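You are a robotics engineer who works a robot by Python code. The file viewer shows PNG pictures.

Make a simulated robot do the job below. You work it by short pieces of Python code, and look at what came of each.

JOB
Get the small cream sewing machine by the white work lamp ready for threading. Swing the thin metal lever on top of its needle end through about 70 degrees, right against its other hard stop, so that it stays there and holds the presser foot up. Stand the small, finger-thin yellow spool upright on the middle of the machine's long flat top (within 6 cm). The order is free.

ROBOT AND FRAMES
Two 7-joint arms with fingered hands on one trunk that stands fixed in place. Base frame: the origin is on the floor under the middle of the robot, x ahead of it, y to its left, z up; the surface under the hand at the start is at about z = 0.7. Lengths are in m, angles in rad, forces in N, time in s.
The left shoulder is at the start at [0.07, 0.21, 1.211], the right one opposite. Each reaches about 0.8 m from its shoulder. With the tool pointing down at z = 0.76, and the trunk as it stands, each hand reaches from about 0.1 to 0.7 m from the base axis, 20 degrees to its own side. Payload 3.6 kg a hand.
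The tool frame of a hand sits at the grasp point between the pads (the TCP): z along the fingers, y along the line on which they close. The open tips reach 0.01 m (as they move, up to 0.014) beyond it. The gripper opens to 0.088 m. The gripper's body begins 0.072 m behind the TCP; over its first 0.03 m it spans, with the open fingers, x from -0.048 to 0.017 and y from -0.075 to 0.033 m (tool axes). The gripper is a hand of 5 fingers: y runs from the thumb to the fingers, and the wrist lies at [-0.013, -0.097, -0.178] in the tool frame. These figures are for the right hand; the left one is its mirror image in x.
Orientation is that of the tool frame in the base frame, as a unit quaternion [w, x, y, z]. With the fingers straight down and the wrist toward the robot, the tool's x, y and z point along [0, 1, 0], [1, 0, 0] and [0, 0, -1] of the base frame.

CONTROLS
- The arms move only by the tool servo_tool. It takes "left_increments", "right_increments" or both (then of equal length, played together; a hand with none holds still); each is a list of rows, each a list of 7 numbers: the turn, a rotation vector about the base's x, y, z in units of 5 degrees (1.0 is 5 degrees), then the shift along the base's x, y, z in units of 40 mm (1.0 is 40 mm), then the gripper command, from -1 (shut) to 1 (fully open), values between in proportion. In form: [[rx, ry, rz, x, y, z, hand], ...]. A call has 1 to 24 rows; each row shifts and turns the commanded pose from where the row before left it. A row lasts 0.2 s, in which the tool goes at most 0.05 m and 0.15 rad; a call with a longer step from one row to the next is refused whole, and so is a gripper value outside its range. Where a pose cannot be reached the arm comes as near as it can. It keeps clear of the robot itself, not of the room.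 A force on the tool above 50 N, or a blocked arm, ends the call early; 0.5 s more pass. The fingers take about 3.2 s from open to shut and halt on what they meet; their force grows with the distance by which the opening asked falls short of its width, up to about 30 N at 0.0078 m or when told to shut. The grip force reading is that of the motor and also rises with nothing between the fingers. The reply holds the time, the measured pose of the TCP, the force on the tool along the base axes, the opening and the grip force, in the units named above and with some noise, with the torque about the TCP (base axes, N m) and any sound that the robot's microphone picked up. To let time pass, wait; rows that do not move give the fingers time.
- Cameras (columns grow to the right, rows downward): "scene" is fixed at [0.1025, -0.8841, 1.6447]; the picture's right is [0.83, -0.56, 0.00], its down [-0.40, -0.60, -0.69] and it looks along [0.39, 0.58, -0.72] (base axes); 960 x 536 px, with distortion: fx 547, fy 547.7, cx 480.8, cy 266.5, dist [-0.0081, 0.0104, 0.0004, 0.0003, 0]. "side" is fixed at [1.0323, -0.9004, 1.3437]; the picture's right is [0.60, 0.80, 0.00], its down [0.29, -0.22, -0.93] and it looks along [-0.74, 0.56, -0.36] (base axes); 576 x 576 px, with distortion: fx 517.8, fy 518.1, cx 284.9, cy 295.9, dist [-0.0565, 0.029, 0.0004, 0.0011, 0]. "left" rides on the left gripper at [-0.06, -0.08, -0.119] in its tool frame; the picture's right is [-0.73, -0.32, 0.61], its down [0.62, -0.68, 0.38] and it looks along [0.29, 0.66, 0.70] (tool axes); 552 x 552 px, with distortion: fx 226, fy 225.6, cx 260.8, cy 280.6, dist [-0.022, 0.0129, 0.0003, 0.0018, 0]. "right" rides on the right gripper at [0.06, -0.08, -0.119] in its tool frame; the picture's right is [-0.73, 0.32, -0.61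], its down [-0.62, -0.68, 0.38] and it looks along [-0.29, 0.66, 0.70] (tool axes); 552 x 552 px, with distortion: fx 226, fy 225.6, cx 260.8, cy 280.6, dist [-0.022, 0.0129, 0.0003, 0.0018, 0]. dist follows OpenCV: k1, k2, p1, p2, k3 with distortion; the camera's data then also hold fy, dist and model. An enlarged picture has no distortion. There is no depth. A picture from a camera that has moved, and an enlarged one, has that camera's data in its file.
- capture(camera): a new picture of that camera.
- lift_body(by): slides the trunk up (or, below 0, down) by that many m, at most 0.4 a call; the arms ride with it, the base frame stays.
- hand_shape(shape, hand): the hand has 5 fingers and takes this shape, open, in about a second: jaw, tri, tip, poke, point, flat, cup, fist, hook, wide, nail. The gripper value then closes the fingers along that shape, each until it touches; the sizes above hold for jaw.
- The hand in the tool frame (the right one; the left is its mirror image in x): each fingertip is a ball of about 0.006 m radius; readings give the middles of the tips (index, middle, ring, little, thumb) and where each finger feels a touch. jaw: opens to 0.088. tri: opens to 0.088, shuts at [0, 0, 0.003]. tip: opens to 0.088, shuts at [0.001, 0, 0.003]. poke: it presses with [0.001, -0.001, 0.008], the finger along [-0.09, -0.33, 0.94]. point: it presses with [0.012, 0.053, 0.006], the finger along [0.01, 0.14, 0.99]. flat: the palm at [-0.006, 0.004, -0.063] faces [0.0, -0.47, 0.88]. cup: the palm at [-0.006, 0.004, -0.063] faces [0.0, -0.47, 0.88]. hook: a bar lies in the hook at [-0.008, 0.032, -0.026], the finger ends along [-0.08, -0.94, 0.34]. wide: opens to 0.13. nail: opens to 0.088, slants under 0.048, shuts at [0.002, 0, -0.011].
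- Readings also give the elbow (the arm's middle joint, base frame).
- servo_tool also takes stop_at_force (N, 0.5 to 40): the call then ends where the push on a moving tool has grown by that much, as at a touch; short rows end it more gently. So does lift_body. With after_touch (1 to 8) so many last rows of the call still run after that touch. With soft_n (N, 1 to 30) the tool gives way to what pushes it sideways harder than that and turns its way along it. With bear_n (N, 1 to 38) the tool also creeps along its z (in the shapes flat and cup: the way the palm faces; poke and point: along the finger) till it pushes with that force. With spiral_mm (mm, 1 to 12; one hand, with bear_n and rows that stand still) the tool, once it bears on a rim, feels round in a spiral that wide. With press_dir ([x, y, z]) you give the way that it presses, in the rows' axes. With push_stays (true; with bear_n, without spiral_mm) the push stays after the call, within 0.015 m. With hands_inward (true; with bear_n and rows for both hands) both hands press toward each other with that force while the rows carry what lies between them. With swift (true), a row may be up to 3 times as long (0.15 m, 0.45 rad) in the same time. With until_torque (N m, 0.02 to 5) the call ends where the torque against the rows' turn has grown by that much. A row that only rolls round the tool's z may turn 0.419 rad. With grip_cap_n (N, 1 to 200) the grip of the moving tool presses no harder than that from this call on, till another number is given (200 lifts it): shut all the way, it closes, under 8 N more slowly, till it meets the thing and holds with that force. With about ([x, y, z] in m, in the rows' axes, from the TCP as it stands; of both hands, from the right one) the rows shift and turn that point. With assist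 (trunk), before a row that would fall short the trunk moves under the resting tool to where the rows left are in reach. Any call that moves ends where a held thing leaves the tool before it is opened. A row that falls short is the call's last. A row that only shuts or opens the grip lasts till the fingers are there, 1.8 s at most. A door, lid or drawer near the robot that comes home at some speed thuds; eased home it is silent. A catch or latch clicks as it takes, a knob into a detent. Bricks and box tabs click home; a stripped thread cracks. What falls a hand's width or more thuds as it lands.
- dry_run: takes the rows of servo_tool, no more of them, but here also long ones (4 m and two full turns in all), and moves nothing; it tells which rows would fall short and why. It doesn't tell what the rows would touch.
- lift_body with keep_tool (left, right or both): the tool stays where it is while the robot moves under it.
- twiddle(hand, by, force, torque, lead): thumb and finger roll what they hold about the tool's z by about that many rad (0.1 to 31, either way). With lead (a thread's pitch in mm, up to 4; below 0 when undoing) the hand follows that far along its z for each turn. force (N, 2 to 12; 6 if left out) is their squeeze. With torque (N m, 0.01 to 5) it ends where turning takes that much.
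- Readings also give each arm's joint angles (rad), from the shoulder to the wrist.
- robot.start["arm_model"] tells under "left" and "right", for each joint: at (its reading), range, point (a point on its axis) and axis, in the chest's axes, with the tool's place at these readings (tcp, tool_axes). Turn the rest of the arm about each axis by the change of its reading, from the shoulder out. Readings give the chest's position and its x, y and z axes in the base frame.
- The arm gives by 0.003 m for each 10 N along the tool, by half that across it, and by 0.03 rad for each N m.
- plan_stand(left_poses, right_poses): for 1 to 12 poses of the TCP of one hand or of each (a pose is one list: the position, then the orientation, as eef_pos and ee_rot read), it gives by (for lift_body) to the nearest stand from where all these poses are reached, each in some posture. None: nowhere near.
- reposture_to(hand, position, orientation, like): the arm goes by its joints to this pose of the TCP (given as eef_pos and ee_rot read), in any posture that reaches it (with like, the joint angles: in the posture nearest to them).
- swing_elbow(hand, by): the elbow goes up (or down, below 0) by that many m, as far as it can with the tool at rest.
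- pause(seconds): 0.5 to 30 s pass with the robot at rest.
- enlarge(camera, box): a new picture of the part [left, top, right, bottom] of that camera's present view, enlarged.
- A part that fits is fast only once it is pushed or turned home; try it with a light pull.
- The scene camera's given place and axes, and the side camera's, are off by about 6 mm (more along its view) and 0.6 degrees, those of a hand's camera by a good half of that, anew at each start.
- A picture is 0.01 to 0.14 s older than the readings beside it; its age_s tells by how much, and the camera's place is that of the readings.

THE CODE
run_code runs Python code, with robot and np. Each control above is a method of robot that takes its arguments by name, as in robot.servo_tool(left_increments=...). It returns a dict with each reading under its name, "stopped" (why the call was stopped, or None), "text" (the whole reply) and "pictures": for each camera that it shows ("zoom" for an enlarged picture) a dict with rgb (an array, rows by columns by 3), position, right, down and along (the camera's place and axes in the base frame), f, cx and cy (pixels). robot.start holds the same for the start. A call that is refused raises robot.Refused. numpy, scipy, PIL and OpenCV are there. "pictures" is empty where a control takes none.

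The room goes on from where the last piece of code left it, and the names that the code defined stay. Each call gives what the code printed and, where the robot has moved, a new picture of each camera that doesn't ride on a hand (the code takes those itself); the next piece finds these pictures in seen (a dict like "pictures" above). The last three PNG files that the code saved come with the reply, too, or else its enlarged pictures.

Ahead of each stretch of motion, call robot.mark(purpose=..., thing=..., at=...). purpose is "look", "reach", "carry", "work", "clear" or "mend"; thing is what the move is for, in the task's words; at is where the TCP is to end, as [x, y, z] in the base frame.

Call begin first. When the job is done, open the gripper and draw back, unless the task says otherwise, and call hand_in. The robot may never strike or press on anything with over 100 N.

Request:
begin()

```text
The code runs in /workdir/runs/start0.
clock: 0.0
left_eef_pos: [0.5172, -0.0222, 1.184]
left_ee_rot: [-0.001, 0.707, 0.707, 0.0]
left_force: [1.0, -0.6, 1.1]
left_torque: [-0.03, -0.04, -0.01]
left_gripper_width: 0.0876
left_gripper_force: 0.0
left_shape: jaw
left_fingertips: [[-0.0048, 0.0485, 0.0018], [0.0099, 0.0495, 0.0032], [0.023, 0.0496, -0.0004], [0.0357, 0.0474, -0.016], [0.0001, -0.0502, 0.0016]]
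left_joint angles: [2.101, 0.295, -1.714, 1.7, -1.703, 1.41, -1.717]
left_elbow: [0.3308, 0.2732, 1.3644]
right_eef_pos: [0.3301, -0.4203, 1.1494]
right_ee_rot: [-0.001, 0.708, 0.707, 0.001]
right_force: [-0.4, 0.1, 0.3]
right_torque: [0.02, -0.03, 0.02]
right_gripper_width: 0.0875
right_gripper_force: 0.0
right_shape: jaw
right_fingertips: [[0.0052, 0.0493, 0.0022], [-0.0084, 0.0501, 0.0034], [-0.0236, 0.0504, -0.0005], [-0.0365, 0.048, -0.0161], [0.0003, -0.0506, 0.0009]]
right_joint angles: [0.792, 2.349, -0.74, 2.299, 1.988, -0.744, 0.178]
right_elbow: [-0.0602, -0.4414, 1.3682]
trunk travel left (down, up): [-0.747, 0.193]
chest position: [0.0029, -0.0022, 1.2114]
chest axes: [[1.0, 0.0, -0.0017], [0.0, 1.0, 0.0013], [0.0017, -0.0013, 1.0]]
at 0 s; pictures: scene, side
```

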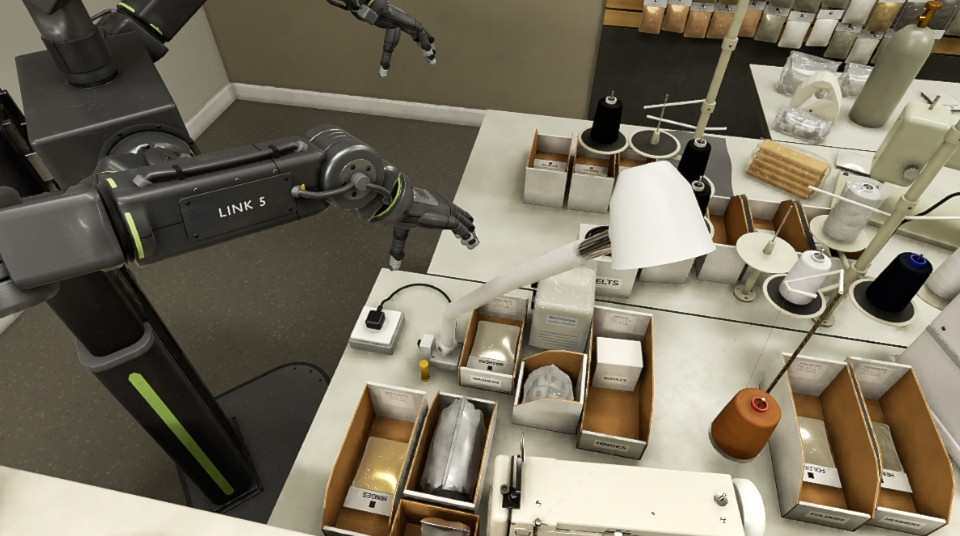

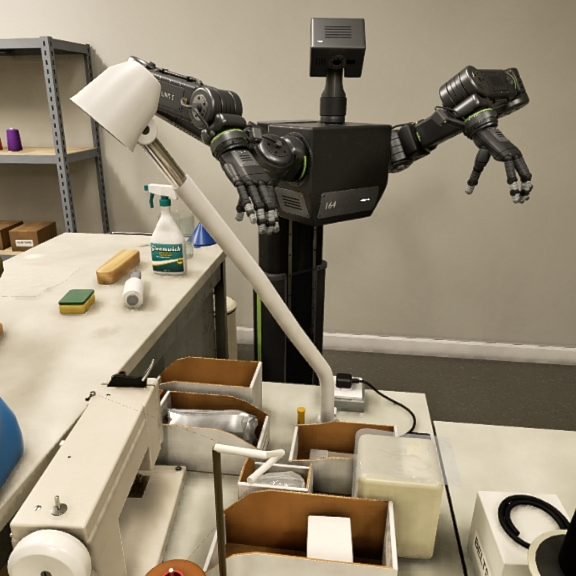

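```python
import cv2, pickle
from PIL import Image
print(robot.start.keys())
print(robot.start['arm_model'])
for k,v in robot.start['pictures'].items():
    print(k,{a:b for a,b in v.items() if a!='rgb'})
z1=robot.enlarge(camera='scene',box=[470,410,590,536])
z2=robot.enlarge(camera='side',box=[80,335,180,435])
z3=robot.enlarge(camera='scene',box=[380,320,480,410])
print(z1['text'])
print({a:b for a,b in z1['pictures']['zoom'].items() if a!='rgb'}, z1['pictures']['zoom']['rgb'].shape)
```

```text
dict_keys(['stopped', 'text', 'clock', 'left_eef_pos', 'left_ee_rot', 'left_force', 'left_torque', 'left_gripper_width', 'left_gripper_force', 'left_shape', 'left_fingertips', 'left_joint angles', 'left_elbow', 'right_eef_pos', 'right_ee_rot', 'right_force', 'right_torque', 'right_gripper_width', 'right_gripper_force', 'right_shape', 'right_fingertips', 'right_joint angles', 'right_elbow', 'trunk travel left (down, up)', 'chest position', 'chest axes', 'pictures', 'arm_model'])
{'left': {'at': [2.10173, 0.29514, -1.71391, 1.70013, -1.70396, 1.41075, -1.71758], 'range': [[-1.15192, 2.96706], [-0.40143, 2.56563], [-2.56563, 2.56563], [0.03491, 2.51327], [-2.86234, 2.86234], [-1.41372, 1.41372], [-3.00197, 3.00197]], 'point': [[0.0679, 0.144, 0.0001], [0.0679, 0.2119, 0.0], [0.1438, 0.2387, 0.0447], [0.3301, 0.2738, 0.1496], [0.3748, 0.1876, 0.1602], [0.4167, -0.0058, 0.1527], [0.4498, -0.0058, 0.1088]], 'axis': [[0.0, -1.0, 0.0013], [-0.5079, 0.0012, 0.8614], [-0.8242, -0.2915, -0.4855], [0.467, 0.1352, -0.8739], [-0.2115, 0.9766, 0.0381], [0.789, 0.1476, 0.5964], [-0.6032, 0.0015, 0.7976]], 'slides': [False, False, False, False, False, False, False], 'tcp': [0.5139, -0.0187, -0.025], 'tool_axes': [[-0.0001, 1.0, -0.002], [1.0, 0.0002, 0.0017], [0.0017, -0.002, -1.0]]}, 'right':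 {'at': [0.79255, 2.34956, -0.74002, 2.29773, 1.9888, -0.74334, 0.1775], 'range': [[-1.15192, 2.96706], [-0.40143, 2.56563], [-2.56563, 2.56563], [0.03491, 2.51327], [-2.86234, 2.86234], [-1.41372, 1.41372], [-3.00197, 3.00197]], 'point': [[0.0679, -0.1407, 0.0005], [0.0679, -0.2087, 0.0005], [0.0218, -0.2741, 0.0459], [-0.0608, -0.4406, 0.1574], [0.0359, -0.4541, 0.1546], [0.2291, -0.4306, 0.1179], [0.2623, -0.4307, 0.0741]], 'axis': [[0.0, -1.0, 0.0013], [-0.7008, -0.001, -0.7134], [-0.501, -0.7112, 0.4931], [0.0975, 0.5198, 0.8487], [0.9755, 0.119, -0.185], [0.1405, -0.9841, 0.1083], [0.6037, -0.0015, -0.7972]], 'slides': [False, False, False, False, False, False, False], 'tcp': [0.3264, -0.4183, -0.0597], 'tool_axes': [[0.0002, 1.0, -0.0017], [1.0, -0.0002, 0.0023], [0.0023, -0.0017, -1.0]]}}
scene {'position': array([ 0.1025, -0.8841,  1.6447]), 'right': array([ 0.8309, -0.5565,  0.    ]), 'down': array([-0.4004, -0.5978, -0.6945]), 'along': array([ 0.3865,  0.5771, -0.7195]), 'f': 547.0, 'cx': 480.8, 'cy': 266.5, 'fy': 547.7, 'dist': array([-0.0081,  0.0104,  0.0004,  0.0003,  0.    ]), 'model': 'radial', 'age_s': 0.024}
right {'position': array([ 0.251 , -0.3603,  1.2693]), 'right': array([ 0.3243, -0.7265,  0.6058]), 'down': array([-0.6816, -0.6235, -0.3829]), 'along': array([ 0.6559, -0.2887, -0.6974]), 'f': 226.0, 'cx': 260.8, 'cy': 280.6, 'fy': 225.6, 'dist': array([-0.022 ,  0.0129,  0.0003,  0.0018,  0.    ]), 'model': 'radial', 'age_s': 0.028}
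left {'position': array([ 0.4387, -0.0814,  1.3046]), 'right': array([-0.3233, -0.7258, -0.6072]), 'down': array([-0.6826,  0.6233, -0.3814]), 'along': array([ 0.6553,  0.2911, -0.697 ]), 'f': 226.0, 'cx': 260.8, 'cy': 280.6, 'fy': 225.6, 'dist': array([-0.022 ,  0.0129,  0.0003,  0.0018,  0.    ]), 'model': 'radial', 'age_s': 0.036}
side {'position': array([ 1.0323, -0.9004,  1.3437]), 'right': array([0.6029, 0.7978, 0.    ]), 'down': array([ 0.2909, -0.2198, -0.9312]), 'along': array([-0.7429,  0.5614, -0.3646]), 'f': 517.8, 'cx': 284.9, 'cy': 295.9, 'fy': 518.1, 'dist': array([-0.0565,  0.029 ,  0.0004,  0.0011,  0.    ]), 'model': 'radial', 'age_s': 0.015}
4.26 times; it has an f, cx and cy of its own
{'position': array([ 0.1025, -0.8841,  1.6447]), 'right': array([ 0.8309, -0.5565,  0.    ]), 'down': array([-0.4004, -0.5978, -0.6945]), 'along': array([ 0.3865,  0.5771, -0.7195]), 'f': 2332.5, 'cx': 270.1, 'cy': -611.2, 'age_s': 0.024} (538, 960, 3)
at 0 s; pictures: 002_zoom.png, 003_zoom.png, 004_zoom.png
```

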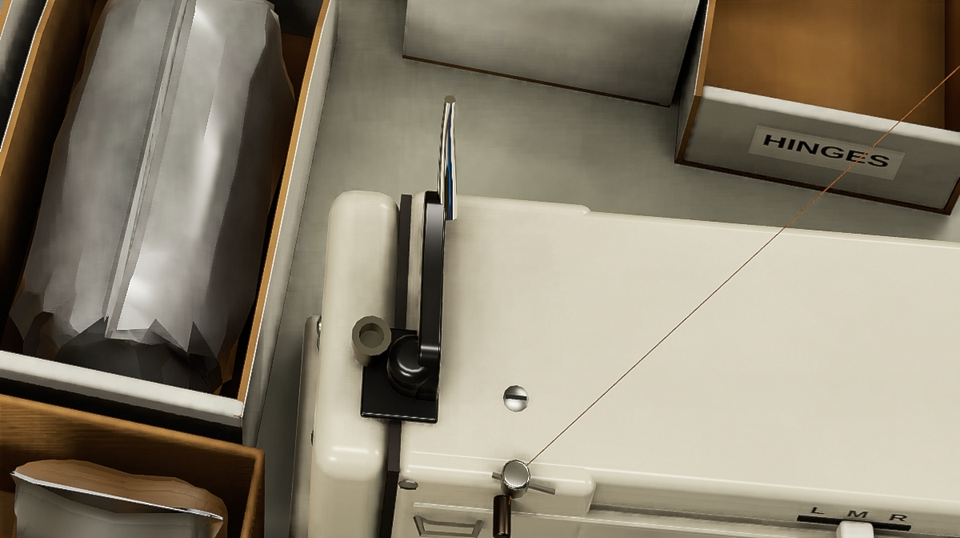

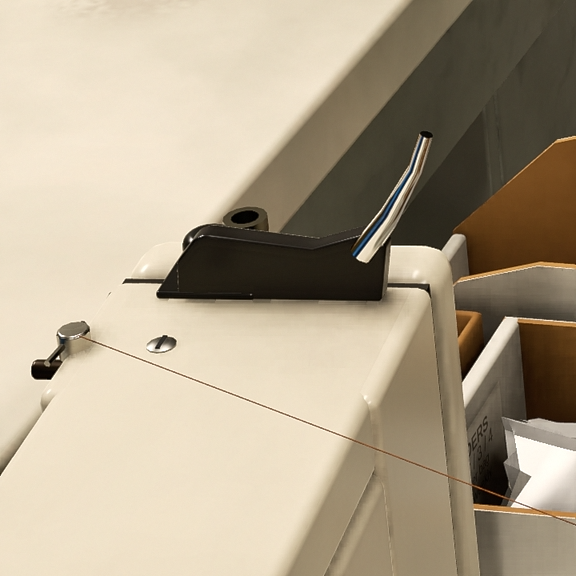

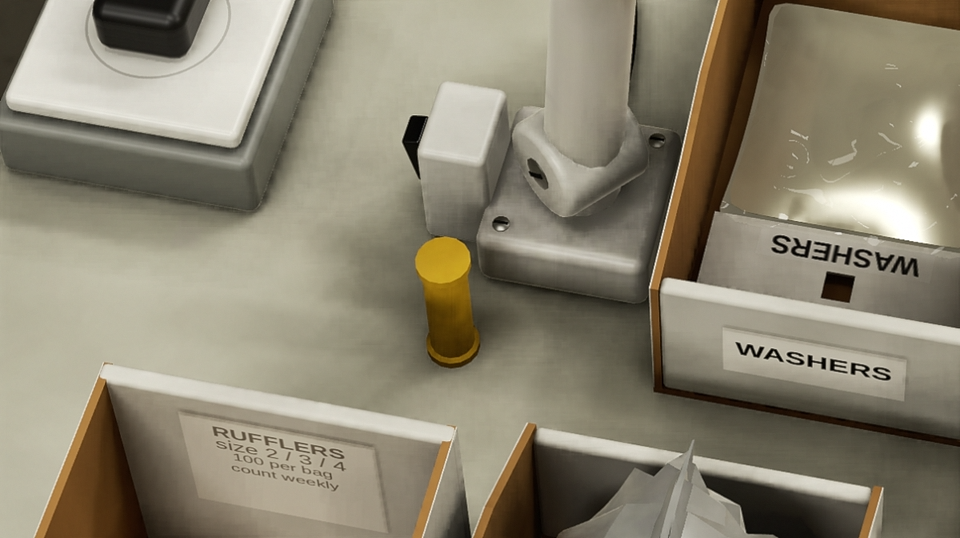

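```python
Z={}
Z['sc_lever']=z1['pictures']['zoom'];Z['sd_lever']=z2['pictures']['zoom'];Z['sc_spool']=z3['pictures']['zoom']
Z['sd_spool']=robot.enlarge(camera='side',box=[260,360,360,460])['pictures']['zoom']
Z['sd_mach']=robot.enlarge(camera='side',box=[0,340,236,576])['pictures']['zoom']
Z['sc_mach']=robot.enlarge(camera='scene',box=[470,370,780,536])['pictures']['zoom']
```

```text
at 0 s; pictures: 005_zoom.png, 006_zoom.png, 007_zoom.png
```

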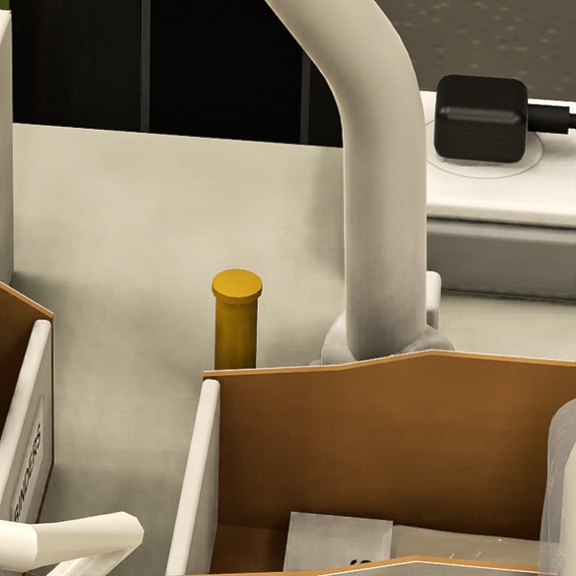

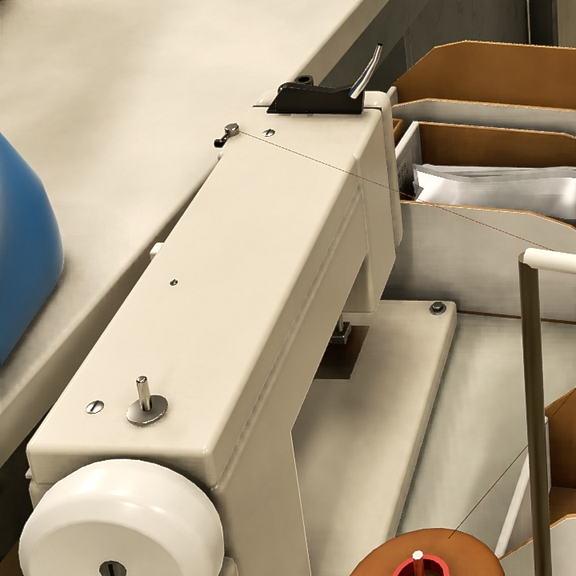

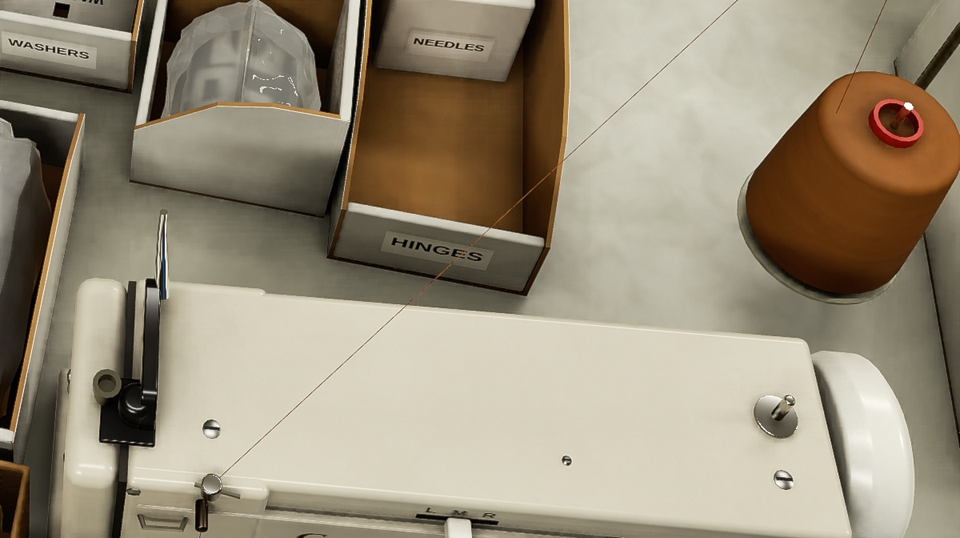

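```python
P=robot.start['pictures']
Image.fromarray(P['right']['rgb']).resize((1104,1104),Image.LANCZOS).save('r0.png')
Image.fromarray(P['left']['rgb']).resize((1104,1104),Image.LANCZOS).save('l0.png')
Image.fromarray(P['scene']['rgb']).resize((1920,1072),Image.LANCZOS).save('s0.png')
```

```text
at 0 s; pictures: r0.png, l0.png, s0.png
```

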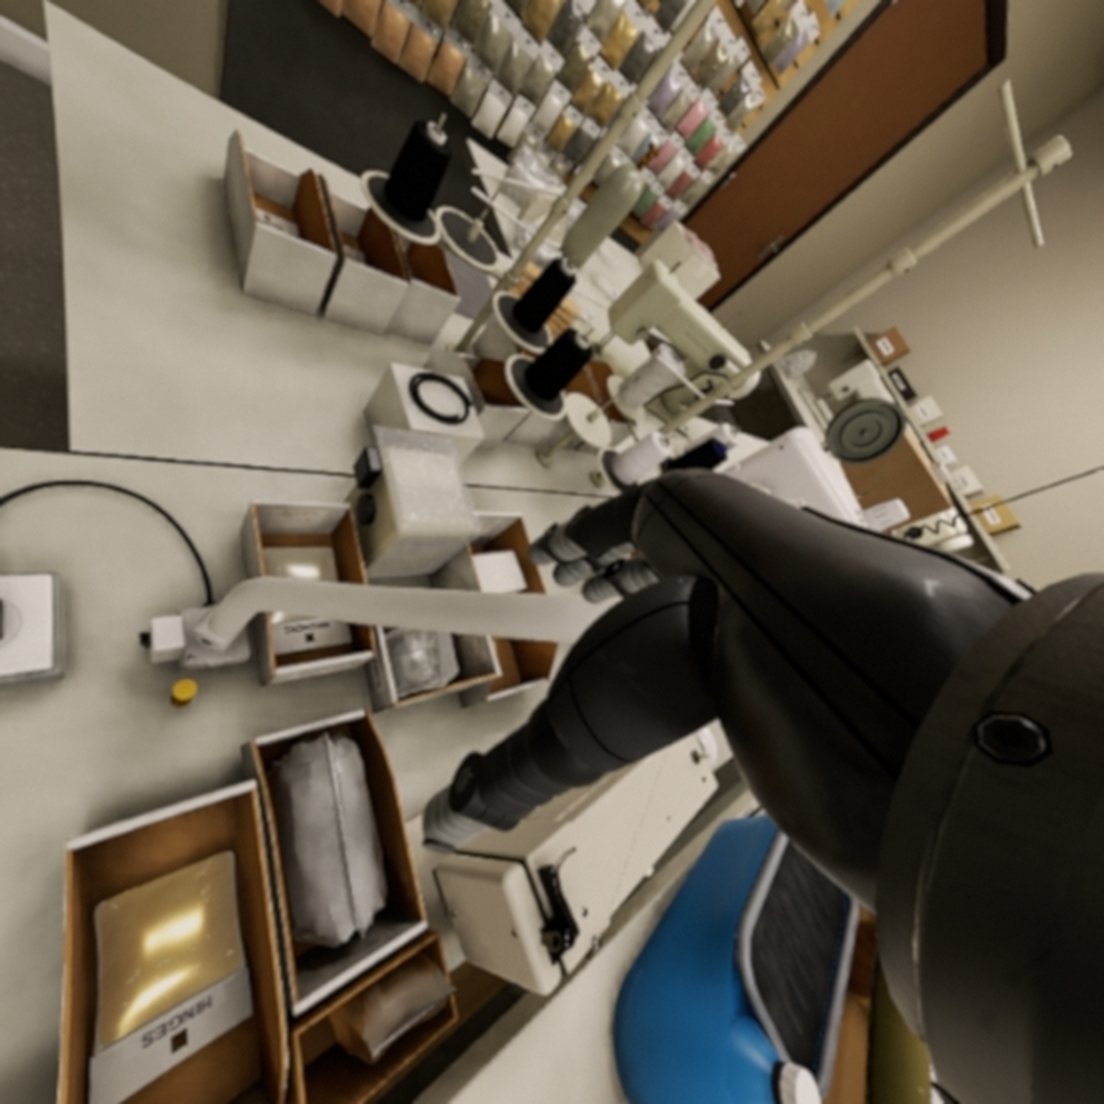

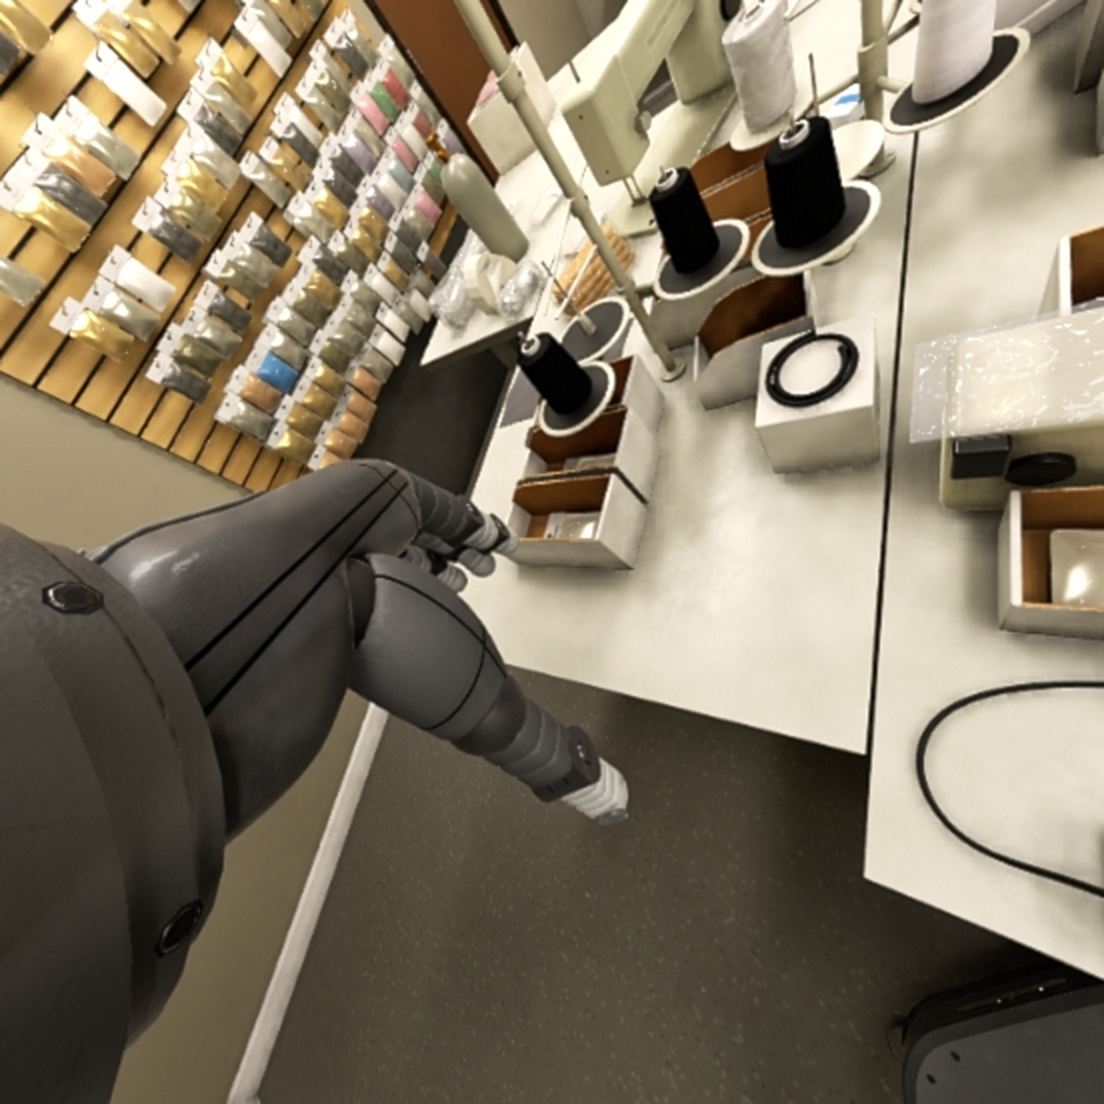

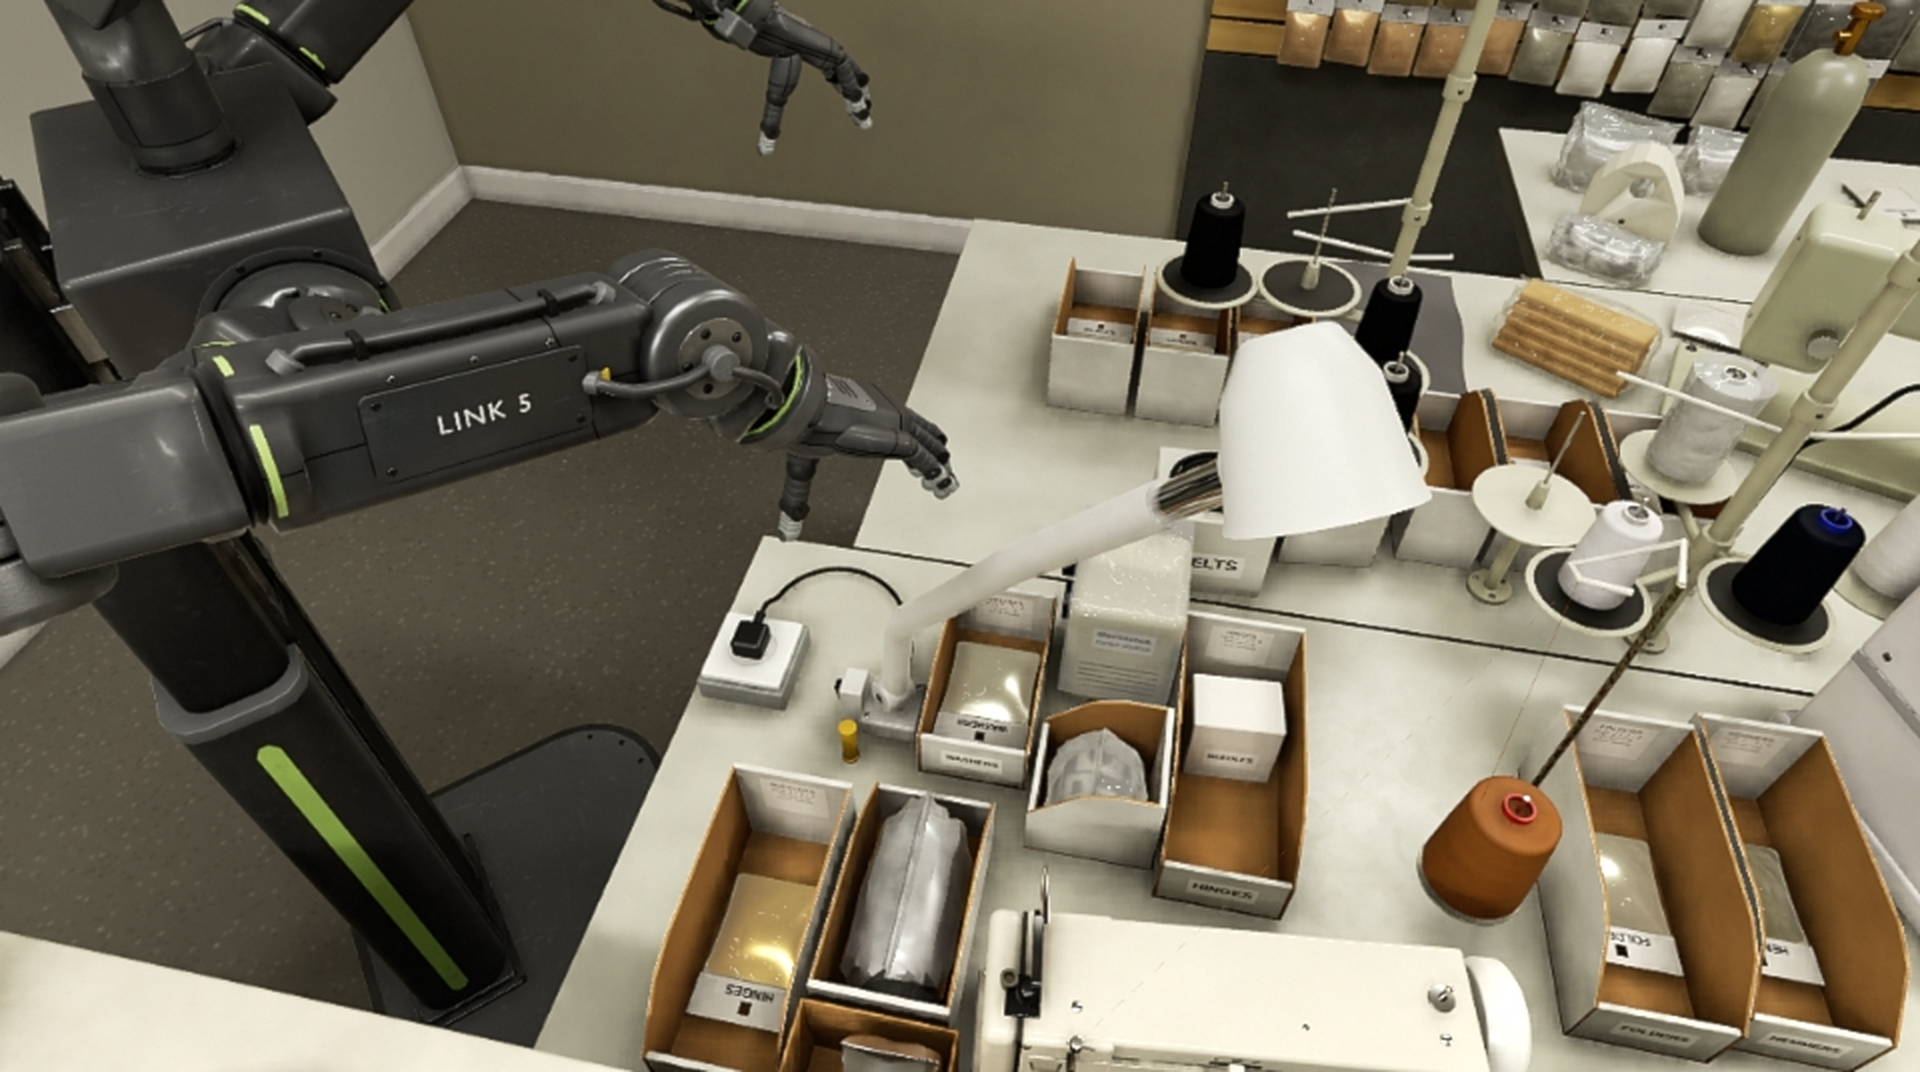

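```python
np.set_printoptions(precision=4,suppress=True)
from scipy.spatial.transform import Rotation as Rot
def ray(c,u,v):
    fx=c['f'];fy=c.get('fy',fx)
    if 'dist' in c:
        K=np.array([[fx,0,c['cx']],[0,fy,c['cy']],[0,0,1]])
        x,y=cv2.undistortPoints(np.array([[[u,v]]],float),K,np.array(c['dist']))[0,0]
    else:
        x=(u-c['cx'])/fx;y=(v-c['cy'])/fy
    d=x*np.array(c['right'])+y*np.array(c['down'])+np.array(c['along'])
    return np.array(c['position']),d/np.linalg.norm(d)
def proj(c,p):
    p=np.atleast_2d(p)-np.array(c['position'])
    R=np.array([c['right'],c['down'],c['along']])
    q=p@R.T
    fx=c['f'];fy=c.get('fy',fx)
    K=np.array([[fx,0,c['cx']],[0,fy,c['cy']],[0,0,1]])
    d=np.array(c['dist']) if 'dist' in c else np.zeros(5)
    return cv2.projectPoints(q.reshape(-1,1,3),np.zeros(3),np.zeros(3),K,d)[0].reshape(-1,2)
def tri(*obs):
    A=np.zeros((3,3));b=np.zeros(3);rs=[]
    for c,u,v in obs:
        o,d=ray(c,u,v);M=np.eye(3)-np.outer(d,d);A+=M;b+=M@o;rs.append((o,M))
    p=np.linalg.solve(A,b)
    return p,np.array([np.linalg.norm(M@(p-o)) for o,M in rs])
def onz(c,u,v,z):
    o,d=ray(c,u,v);return o+d*(z-o[2])/d[2]
print('lever tip',tri((Z['sc_lever'],450,99),(Z['sd_lever'],426,134)))
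print('lever base',tri((Z['sc_lever'],451,218),(Z['sd_lever'],361,258)))
print('screw',tri((Z['sc_lever'],516,398),(Z['sd_lever'],161,343)))
print('guide',tri((Z['sc_lever'],516,473),(Z['sd_lever'],73,329)))
print('tube',tri((Z['sc_lever'],371,334),(Z['sd_lever'],245,215)))
print('spool top',tri((Z['sc_spool'],443,259),(Z['sd_spool'],237,282)))
print('small screw',tri((Z['sc_mach'],567,460),(Z['sd_mach'],173.5,282)))
print('screw2',tri((Z['sc_mach'],784,479),(Z['sd_mach'],95,407)))
print('pin top',tri((Z['sc_mach'],790,400),(Z['sd_mach'],142,379)))
print('cone pin',tri((Z['sc_mach'],908,106),(Z['sd_mach'],417,555)))
Z['r_lever']=robot.enlarge(camera='right',box=[235,405,327,497])['pictures']['zoom']
Z['r_spool']=robot.enlarge(camera='right',box=[50,285,142,377])['pictures']['zoom']
Z['sd_lever2']=robot.enlarge(camera='side',box=[115,345,175,405])['pictures']['zoom']
```

```text
lever tip (array([ 0.3421, -0.6306,  0.9627]), array([0.0042, 0.0042]))
lever base (array([ 0.3314, -0.6489,  0.9248]), array([0.0041, 0.0041]))
screw (array([ 0.3182, -0.7019,  0.9108]), array([0.0046, 0.0046]))
guide (array([ 0.3034, -0.7204,  0.9148]), array([0.0046, 0.0046]))
tube (array([ 0.2887, -0.6655,  0.9249]), array([0.0047, 0.0047]))
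spool top (array([ 0.3428, -0.3315,  0.7525]), array([0.007, 0.007]))
small screw (array([ 0.4346, -0.7944,  0.9104]), array([0.0041, 0.0041]))
screw2 (array([ 0.5046, -0.8499,  0.9099]), array([0.0038, 0.0038]))
pin top (array([ 0.5222, -0.8308,  0.9287]), array([0.0034, 0.0034]))
cone pin (array([ 0.6838, -0.7699,  0.9262]), array([0.0029, 0.0029]))
at 0 s; pictures: 008_zoom.png, 009_zoom.png, 010_zoom.png
```

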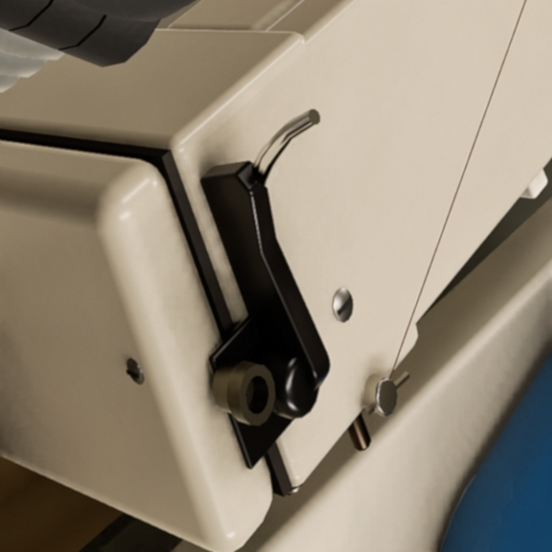

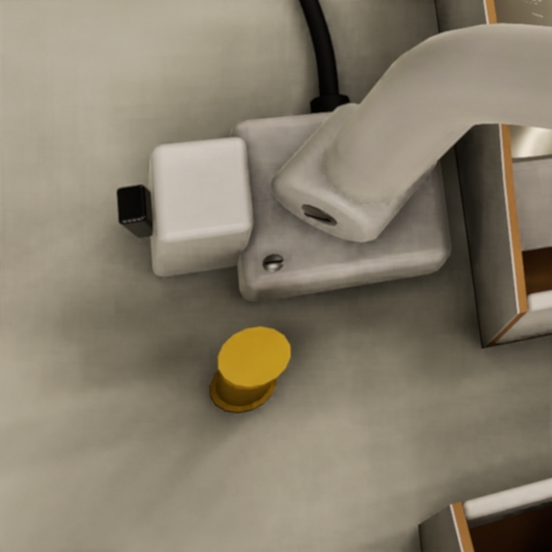

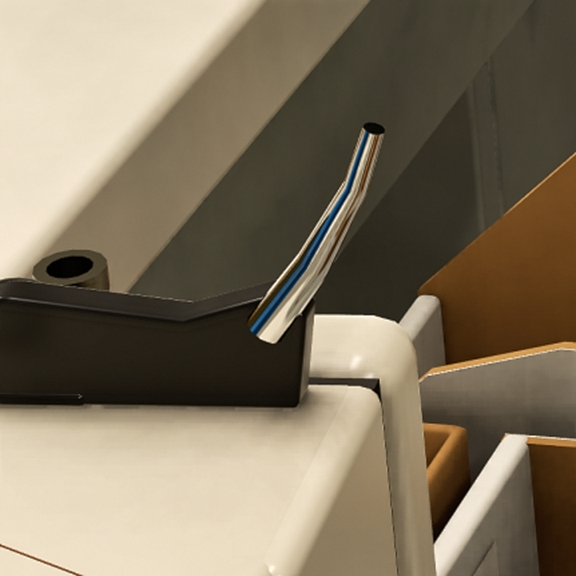

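```python
def q2R(q): return Rot.from_quat([q[1],q[2],q[3],q[0]]).as_matrix()
def R2q(R):
    q=Rot.from_matrix(R).as_quat();return [q[3],q[0],q[1],q[2]]
def tips(r,h='right'):
    return np.array(r[h+'_eef_pos'])+np.array(r[h+'_fingertips'])@q2R(r[h+'_ee_rot']).T
def draw(c,pts,name,s=1,col=(255,0,0)):
    im=cv2.resize(c['rgb'].copy(),None,fx=s,fy=s,interpolation=cv2.INTER_CUBIC)
    for i,(u,v) in enumerate(proj(c,pts)):
        cv2.circle(im,(int(round((u+.5)*s-.5)),int(round((v+.5)*s-.5))),3,col,1)
    Image.fromarray(im).save(name)
S=robot.start
Z['sc_rh']=robot.enlarge(camera='scene',box=[370,200,500,280])['pictures']['zoom']
Z['sd_rh']=robot.enlarge(camera='side',box=[215,160,305,250])['pictures']['zoom']
Z['sc_lh']=robot.enlarge(camera='scene',box=[350,10,480,90])['pictures']['zoom']
Z['sd_lh']=robot.enlarge(camera='side',box=[455,130,545,220])['pictures']['zoom']
draw(Z['sc_rh'],tips(S),'a.png');draw(Z['sc_lh'],tips(S,'left'),'b.png')
draw(Z['sd_rh'],tips(S),'c1.png');draw(Z['sd_lh'],tips(S,'left'),'c2.png')
import os
im=np.hstack([np.array(Image.open('c1.png')),np.array(Image.open('c2.png'))]);os.remove('c1.png');os.remove('c2.png')
Image.fromarray(im).save('c.png')
for k,h in [('sc_rh','right'),('sd_rh','right'),('sc_lh','left'),('sd_lh','left')]: print(k,proj(Z[k],tips(S,h)).round(0))
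```

```text
sc_rh [[634. 218.]
 [674. 260.]
 [716. 289.]
 [742. 274.]
 [198. 427.]]
sd_rh [[421. 417.]
 [380. 430.]
 [330. 424.]
 [280. 367.]
 [190. 346.]]
sc_lh [[586. 349.]
 [563. 332.]
 [539. 302.]
 [505. 232.]
 [254. 436.]]
sd_lh [[427. 412.]
 [458. 412.]
 [485. 394.]
 [511. 333.]
 [128. 362.]]
at 0 s; pictures: a.png, b.png, c.png
```

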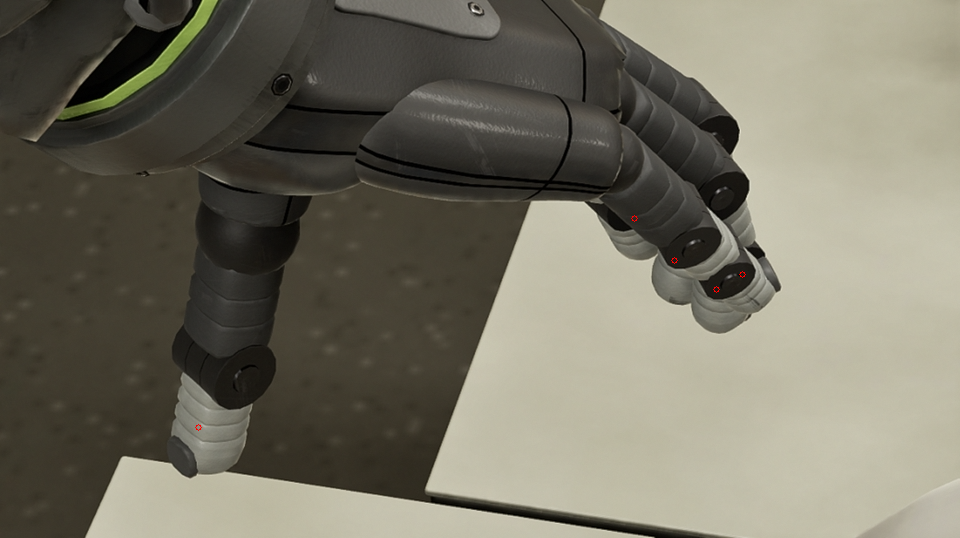

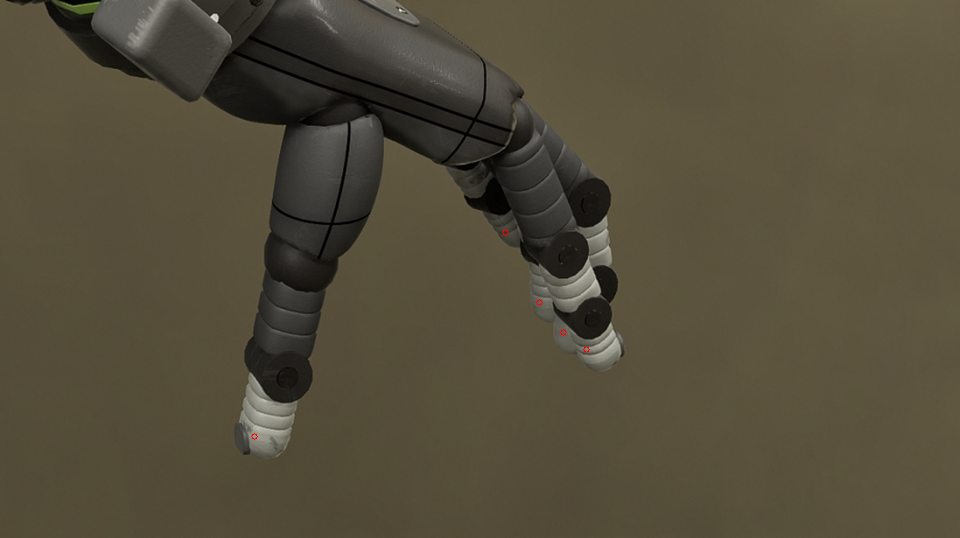

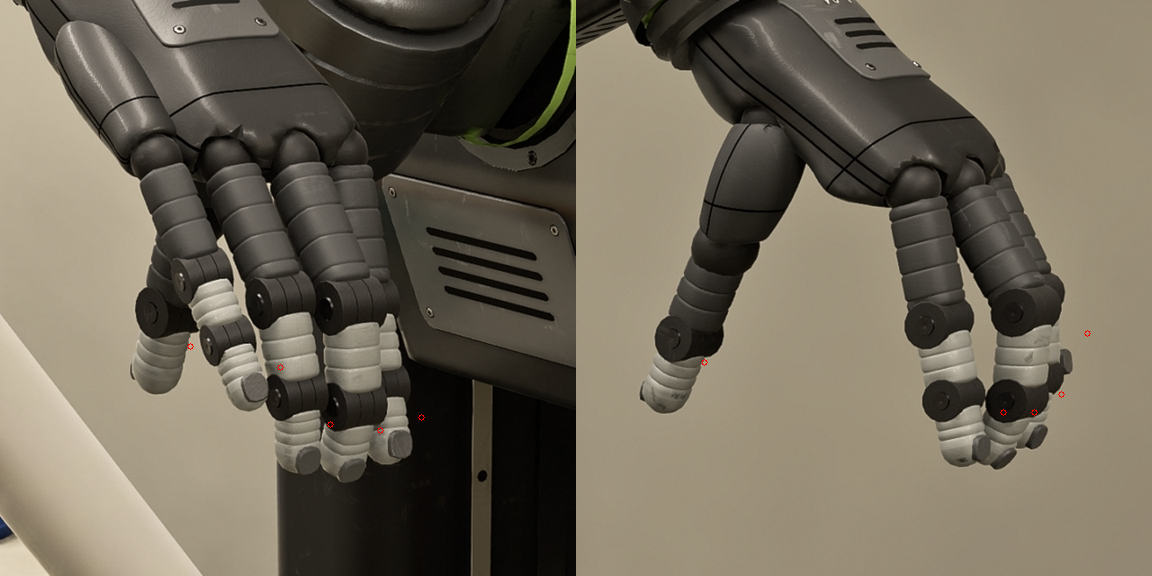

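```python
from scipy.optimize import least_squares
for k in Z: Z[k]['cam']={'sc':'scene','sd':'side','r':'right'}[k.split('_')[0]]
for k in P: P[k]['cam']=k; Z[k]=P[k]
CAL={'scene':np.zeros(6),'side':np.zeros(6),'right':np.zeros(6),'left':np.zeros(6)}
def cor(c,cal=None):
    x=(cal or CAL)[c['cam']]
    R=np.array([c['right'],c['down'],c['along']]).T
    R2=R@Rot.from_rotvec(x[:3]).as_matrix()
    d=dict(c);d['position']=np.array(c['position'])+R@x[3:];d['right'],d['down'],d['along']=R2.T
    return d
tr=tips(S);tl=tips(S,'left')
known=[('sc_rh',207,446,tr[4]),('sc_rh',632,233,tr[0]),('sc_rh',678,279,tr[1]),('sc_rh',719,307,tr[2]),
('sd_rh',157,372,tr[4]),('sd_rh',390,441,tr[0]),('sd_rh',345,460,tr[1]),('sd_rh',298,453,tr[2]),('sd_rh',247,390,tr[3]),
('sc_lh',267,437,tl[4]),('sc_lh',600,351,tl[0]),('sd_lh',88,392,tl[4]),('sd_lh',385,446,tl[0])]
LM={'tip':[('sc_lever',450,99),('sd_lever',426,134),('r_lever',314,117)],
'screw':[('sc_lever',516,398),('sd_lever',161,343),('r_lever',343,304)],
'guide':[('sc_lever',516,473),('sd_lever',73,329),('r_lever',387,397)],
'tube':[('sc_lever',371,334),('sd_lever',245,215),('r_lever',258,394)],
'spool':[('sc_spool',443,259),('sd_spool',237,282),('r_spool',255,356)],
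'spoolb':[('sc_spool',453,344),('r_spool',243,384)],
'lscrew':[('sc_spool',501,223),('r_spool',273,263)],
'lscrew2':[('sc_spool',537,174),('r_spool',318,214)],
'sscrew':[('sc_mach',567,460),('sd_mach',173.5,282)],
'screw2':[('sc_mach',784,479),('sd_mach',95,407)],
'pin':[('sc_mach',790,400),('sd_mach',142,379)],
'cone':[('sc_mach',908,106),('sd_mach',417,555)],
'lbase':[('sc_lever',451,218),('sd_lever',361,258)],
'boxc':[('sc_spool',651,289),('sd_spool',204,372),('r_spool',519,312)],
}
def bundle():
    names=list(LM);cams=['scene','side','right']
    x0=np.concatenate([CAL[c] for c in cams]+[tri(*[(cor(Z[k]),u,v) for k,u,v in LM[n]])[0] for n in names])
    def f(x):
        cal={c:x[6*i:6*i+6] for i,c in enumerate(cams)};r=[]
        for c in cams:
            s=1 if c!='right' else .55
            r+=list(cal[c][:3]/(0.007*s))+list(cal[c][3:]/(np.array([.004,.004,.008])*s))
        cc={}
        def g(k):
            if k not in cc: cc[k]=cor(Z[k],cal)
            return cc[k]
        for k,u,v,p in known:
            c=g(k);dd=np.linalg.norm(p-c['position']);r+=list((proj(c,p)[0]-[u,v])/c['f']*dd/0.0015)
        for i,n in enumerate(names):
            p=x[18+3*i:21+3*i]
            for k,u,v in LM[n]:
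                c=g(k);dd=np.linalg.norm(p-c['position']);r+=list((proj(c,p)[0]-[u,v])/c['f']*dd/0.0006)
        return np.array(r)
    s=least_squares(f,x0)
    for i,c in enumerate(cams): CAL[c]=s.x[6*i:6*i+6];print(c,CAL[c])
    print('cost',s.cost,len(s.fun))
    cov=np.linalg.inv(s.jac.T@s.jac)
    out={}
    for i,n in enumerate(names):
        out[n]=s.x[18+3*i:21+3*i];print(n,out[n],np.sqrt(np.diag(cov))[18+3*i:21+3*i],tri(*[(cor(Z[k]),u,v) for k,u,v in LM[n]])[1])
    return out
L=bundle()
def T(*o): return tri(*[(cor(Z[k]),u,v) for k,u,v in o])
def OZ(k,u,v,z): return onz(cor(Z[k]),u,v,z)
```

```text
scene [-0.0062 -0.0007 -0.0054 -0.0003 -0.0074 -0.0028]
side [ 0.0059  0.0061 -0.0032  0.0038 -0.0013 -0.0035]
right [ 0.0028 -0.0007  0.0026 -0.0006 -0.0022  0.0036]
cost 9.373114106005655 112
tip [ 0.344  -0.626   0.9653] [0.0012 0.0011 0.0011] [0.0001 0.     0.0001]
screw [ 0.3203 -0.6976  0.9133] [0.0013 0.0013 0.0013] [0.0001 0.0001 0.0001]
guide [ 0.3053 -0.7164  0.9176] [0.0013 0.0014 0.0013] [0.0001 0.0002 0.0002]
tube [ 0.2906 -0.6611  0.9276] [0.0013 0.0013 0.0012] [0.0001 0.     0.    ]
spool [ 0.344  -0.3251  0.7538] [0.0014 0.0015 0.002 ] [0.0004 0.0003 0.0002]
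spoolb [ 0.3437 -0.3252  0.7041] [0.0016 0.0017 0.0028] [0.0001 0.0001]
lscrew [ 0.3738 -0.3077  0.7293] [0.0016 0.0017 0.0029] [0.0002 0.0002]
lscrew2 [ 0.3887 -0.3088  0.7475] [0.0015 0.0017 0.0028] [0.0001 0.0001]
sscrew [ 0.4373 -0.7907  0.9131] [0.0016 0.0015 0.0014] [0.0001 0.0001]
screw2 [ 0.5078 -0.8465  0.9128] [0.0017 0.0016 0.0016] [0.0001 0.0001]
pin [ 0.5254 -0.8274  0.9317] [0.0017 0.0015 0.0015] [0.0001 0.0001]
cone [ 0.6875 -0.7662  0.9291] [0.0019 0.0014 0.0017] [0.0002 0.0002]
lbase [ 0.3334 -0.6445  0.9274] [0.0013 0.0012 0.0013] [0.0004 0.0004]
boxc [ 0.391  -0.3774  0.7641] [0.0014 0.0014 0.0018] [0.0001 0.0002 0.0001]
at 0 s; pictures: none, as the robot has not moved
```

```python
zt=0.912
for n,(k,u,v) in dict(c1=('sc_mach',806,340),c2=('sc_mach',140,284),c3=('sc_mach',130,478),c4=('sd_mach',28,445),c5=('sd_mach',210,450),c6=('sc_mach',78,285),c7=('sc_mach',68,478),c8=('sd_mach',380,110)).items():
    print(n,OZ(k,u,v,zt))
print('lamp sleeve end',T(('scene',578,251),('side',184,184)))
print('lamp bend',T(('scene',451,314),('side',326,373)))
print('lamp neck',T(('scene',612,240),('side',150,141)))
print('lamp head',T(('scene',660,215),('side',118,103)))
print('switch box top',T(('sc_spool',420,152),('r_spool',155,236)),T(('sc_spool',483,160),('r_spool',249,227)),T(('sc_spool',443,83),('r_spool',152,147)))
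print('rocker',T(('sc_spool',411,118),('r_spool',119,188)),T(('sc_spool',404,145),('r_spool',121,222)))
print('box1 corners',T(('scene',367.5,383),('right',33.5,424)),T(('scene',426,392),('right',127,391)))
print('box2 corners',T(('scene',439,392),('right',123,371)),T(('scene',497,402),('right',182,355)))
print('socket',T(('scene',391,343),('right',26,335)),T(('scene',402,313),('right',26,288)))
for u,v in [(416,259),(471,259)]: print(OZ('sc_spool',u,v,.7538))
for u,v in [(426,300),(470,300)]: print(OZ('sc_spool',u,v,.73))
Z['sc_lamp']=robot.enlarge(camera='scene',box=[400,150,760,380])['pictures']['zoom'];Z['sc_lamp']['cam']='scene'
Z['sd_lamp']=robot.enlarge(camera='side',box=[50,40,230,220])['pictures']['zoom'];Z['sd_lamp']['cam']='side'
Z['sd_foot']=robot.enlarge(camera='side',box=[95,430,190,525])['pictures']['zoom'];Z['sd_foot']['cam']='side'
```

```text
c1 [ 0.5643 -0.8124  0.912 ]
c2 [ 0.3328 -0.6284  0.912 ]
c3 [ 0.2795 -0.6944  0.912 ]
c4 [ 0.5132 -0.8763  0.912 ]
c5 [ 0.5659 -0.8114  0.912 ]
c6 [ 0.309  -0.6133  0.912 ]
c7 [ 0.2578 -0.6801  0.912 ]
c8 [ 0.3355 -0.627   0.912 ]
lamp sleeve end (array([ 0.4211, -0.5934,  1.2411]), array([0.0002, 0.0002]))
lamp bend (array([ 0.4101, -0.3243,  0.865 ]), array([0.0028, 0.0028]))
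lamp neck (array([ 0.4175, -0.6355,  1.2954]), array([0.0022, 0.0022]))
lamp head (array([ 0.4284, -0.6722,  1.3427]), array([0.002, 0.002]))
switch box top (array([ 0.3597, -0.2798,  0.7482]), array([0.0004, 0.0004])) (array([ 0.3741, -0.2974,  0.7531]), array([0.0005, 0.0005])) (array([ 0.3798, -0.2605,  0.7504]), array([0.0003, 0.0003]))
rocker (array([ 0.3666, -0.2614,  0.7416]), array([0.0003, 0.0003])) (array([ 0.3594, -0.2688,  0.74  ]), array([0.0001, 0.0001]))
box1 corners (array([ 0.2244, -0.3437,  0.8156]), array([0.0007, 0.0007])) (array([ 0.3012, -0.4165,  0.8164]), array([0.0005, 0.0005]))
box2 corners (array([ 0.3332, -0.397 ,  0.7577]), array([0.0025, 0.0025])) (array([ 0.4111, -0.4753,  0.7616]), array([0.0011, 0.0011]))
socket (array([ 0.3126, -0.2398,  0.7453]), array([0.0026, 0.0026])) (array([ 0.3712, -0.1787,  0.7386]), array([0.0008, 0.0008]))
[ 0.3368 -0.3197  0.7538]
[ 0.3517 -0.3296  0.7538]
[ 0.3379 -0.3207  0.73  ]
[ 0.3501 -0.3287  0.73  ]
at 0 s; pictures: 015_zoom.png, 016_zoom.png, 017_zoom.png
```

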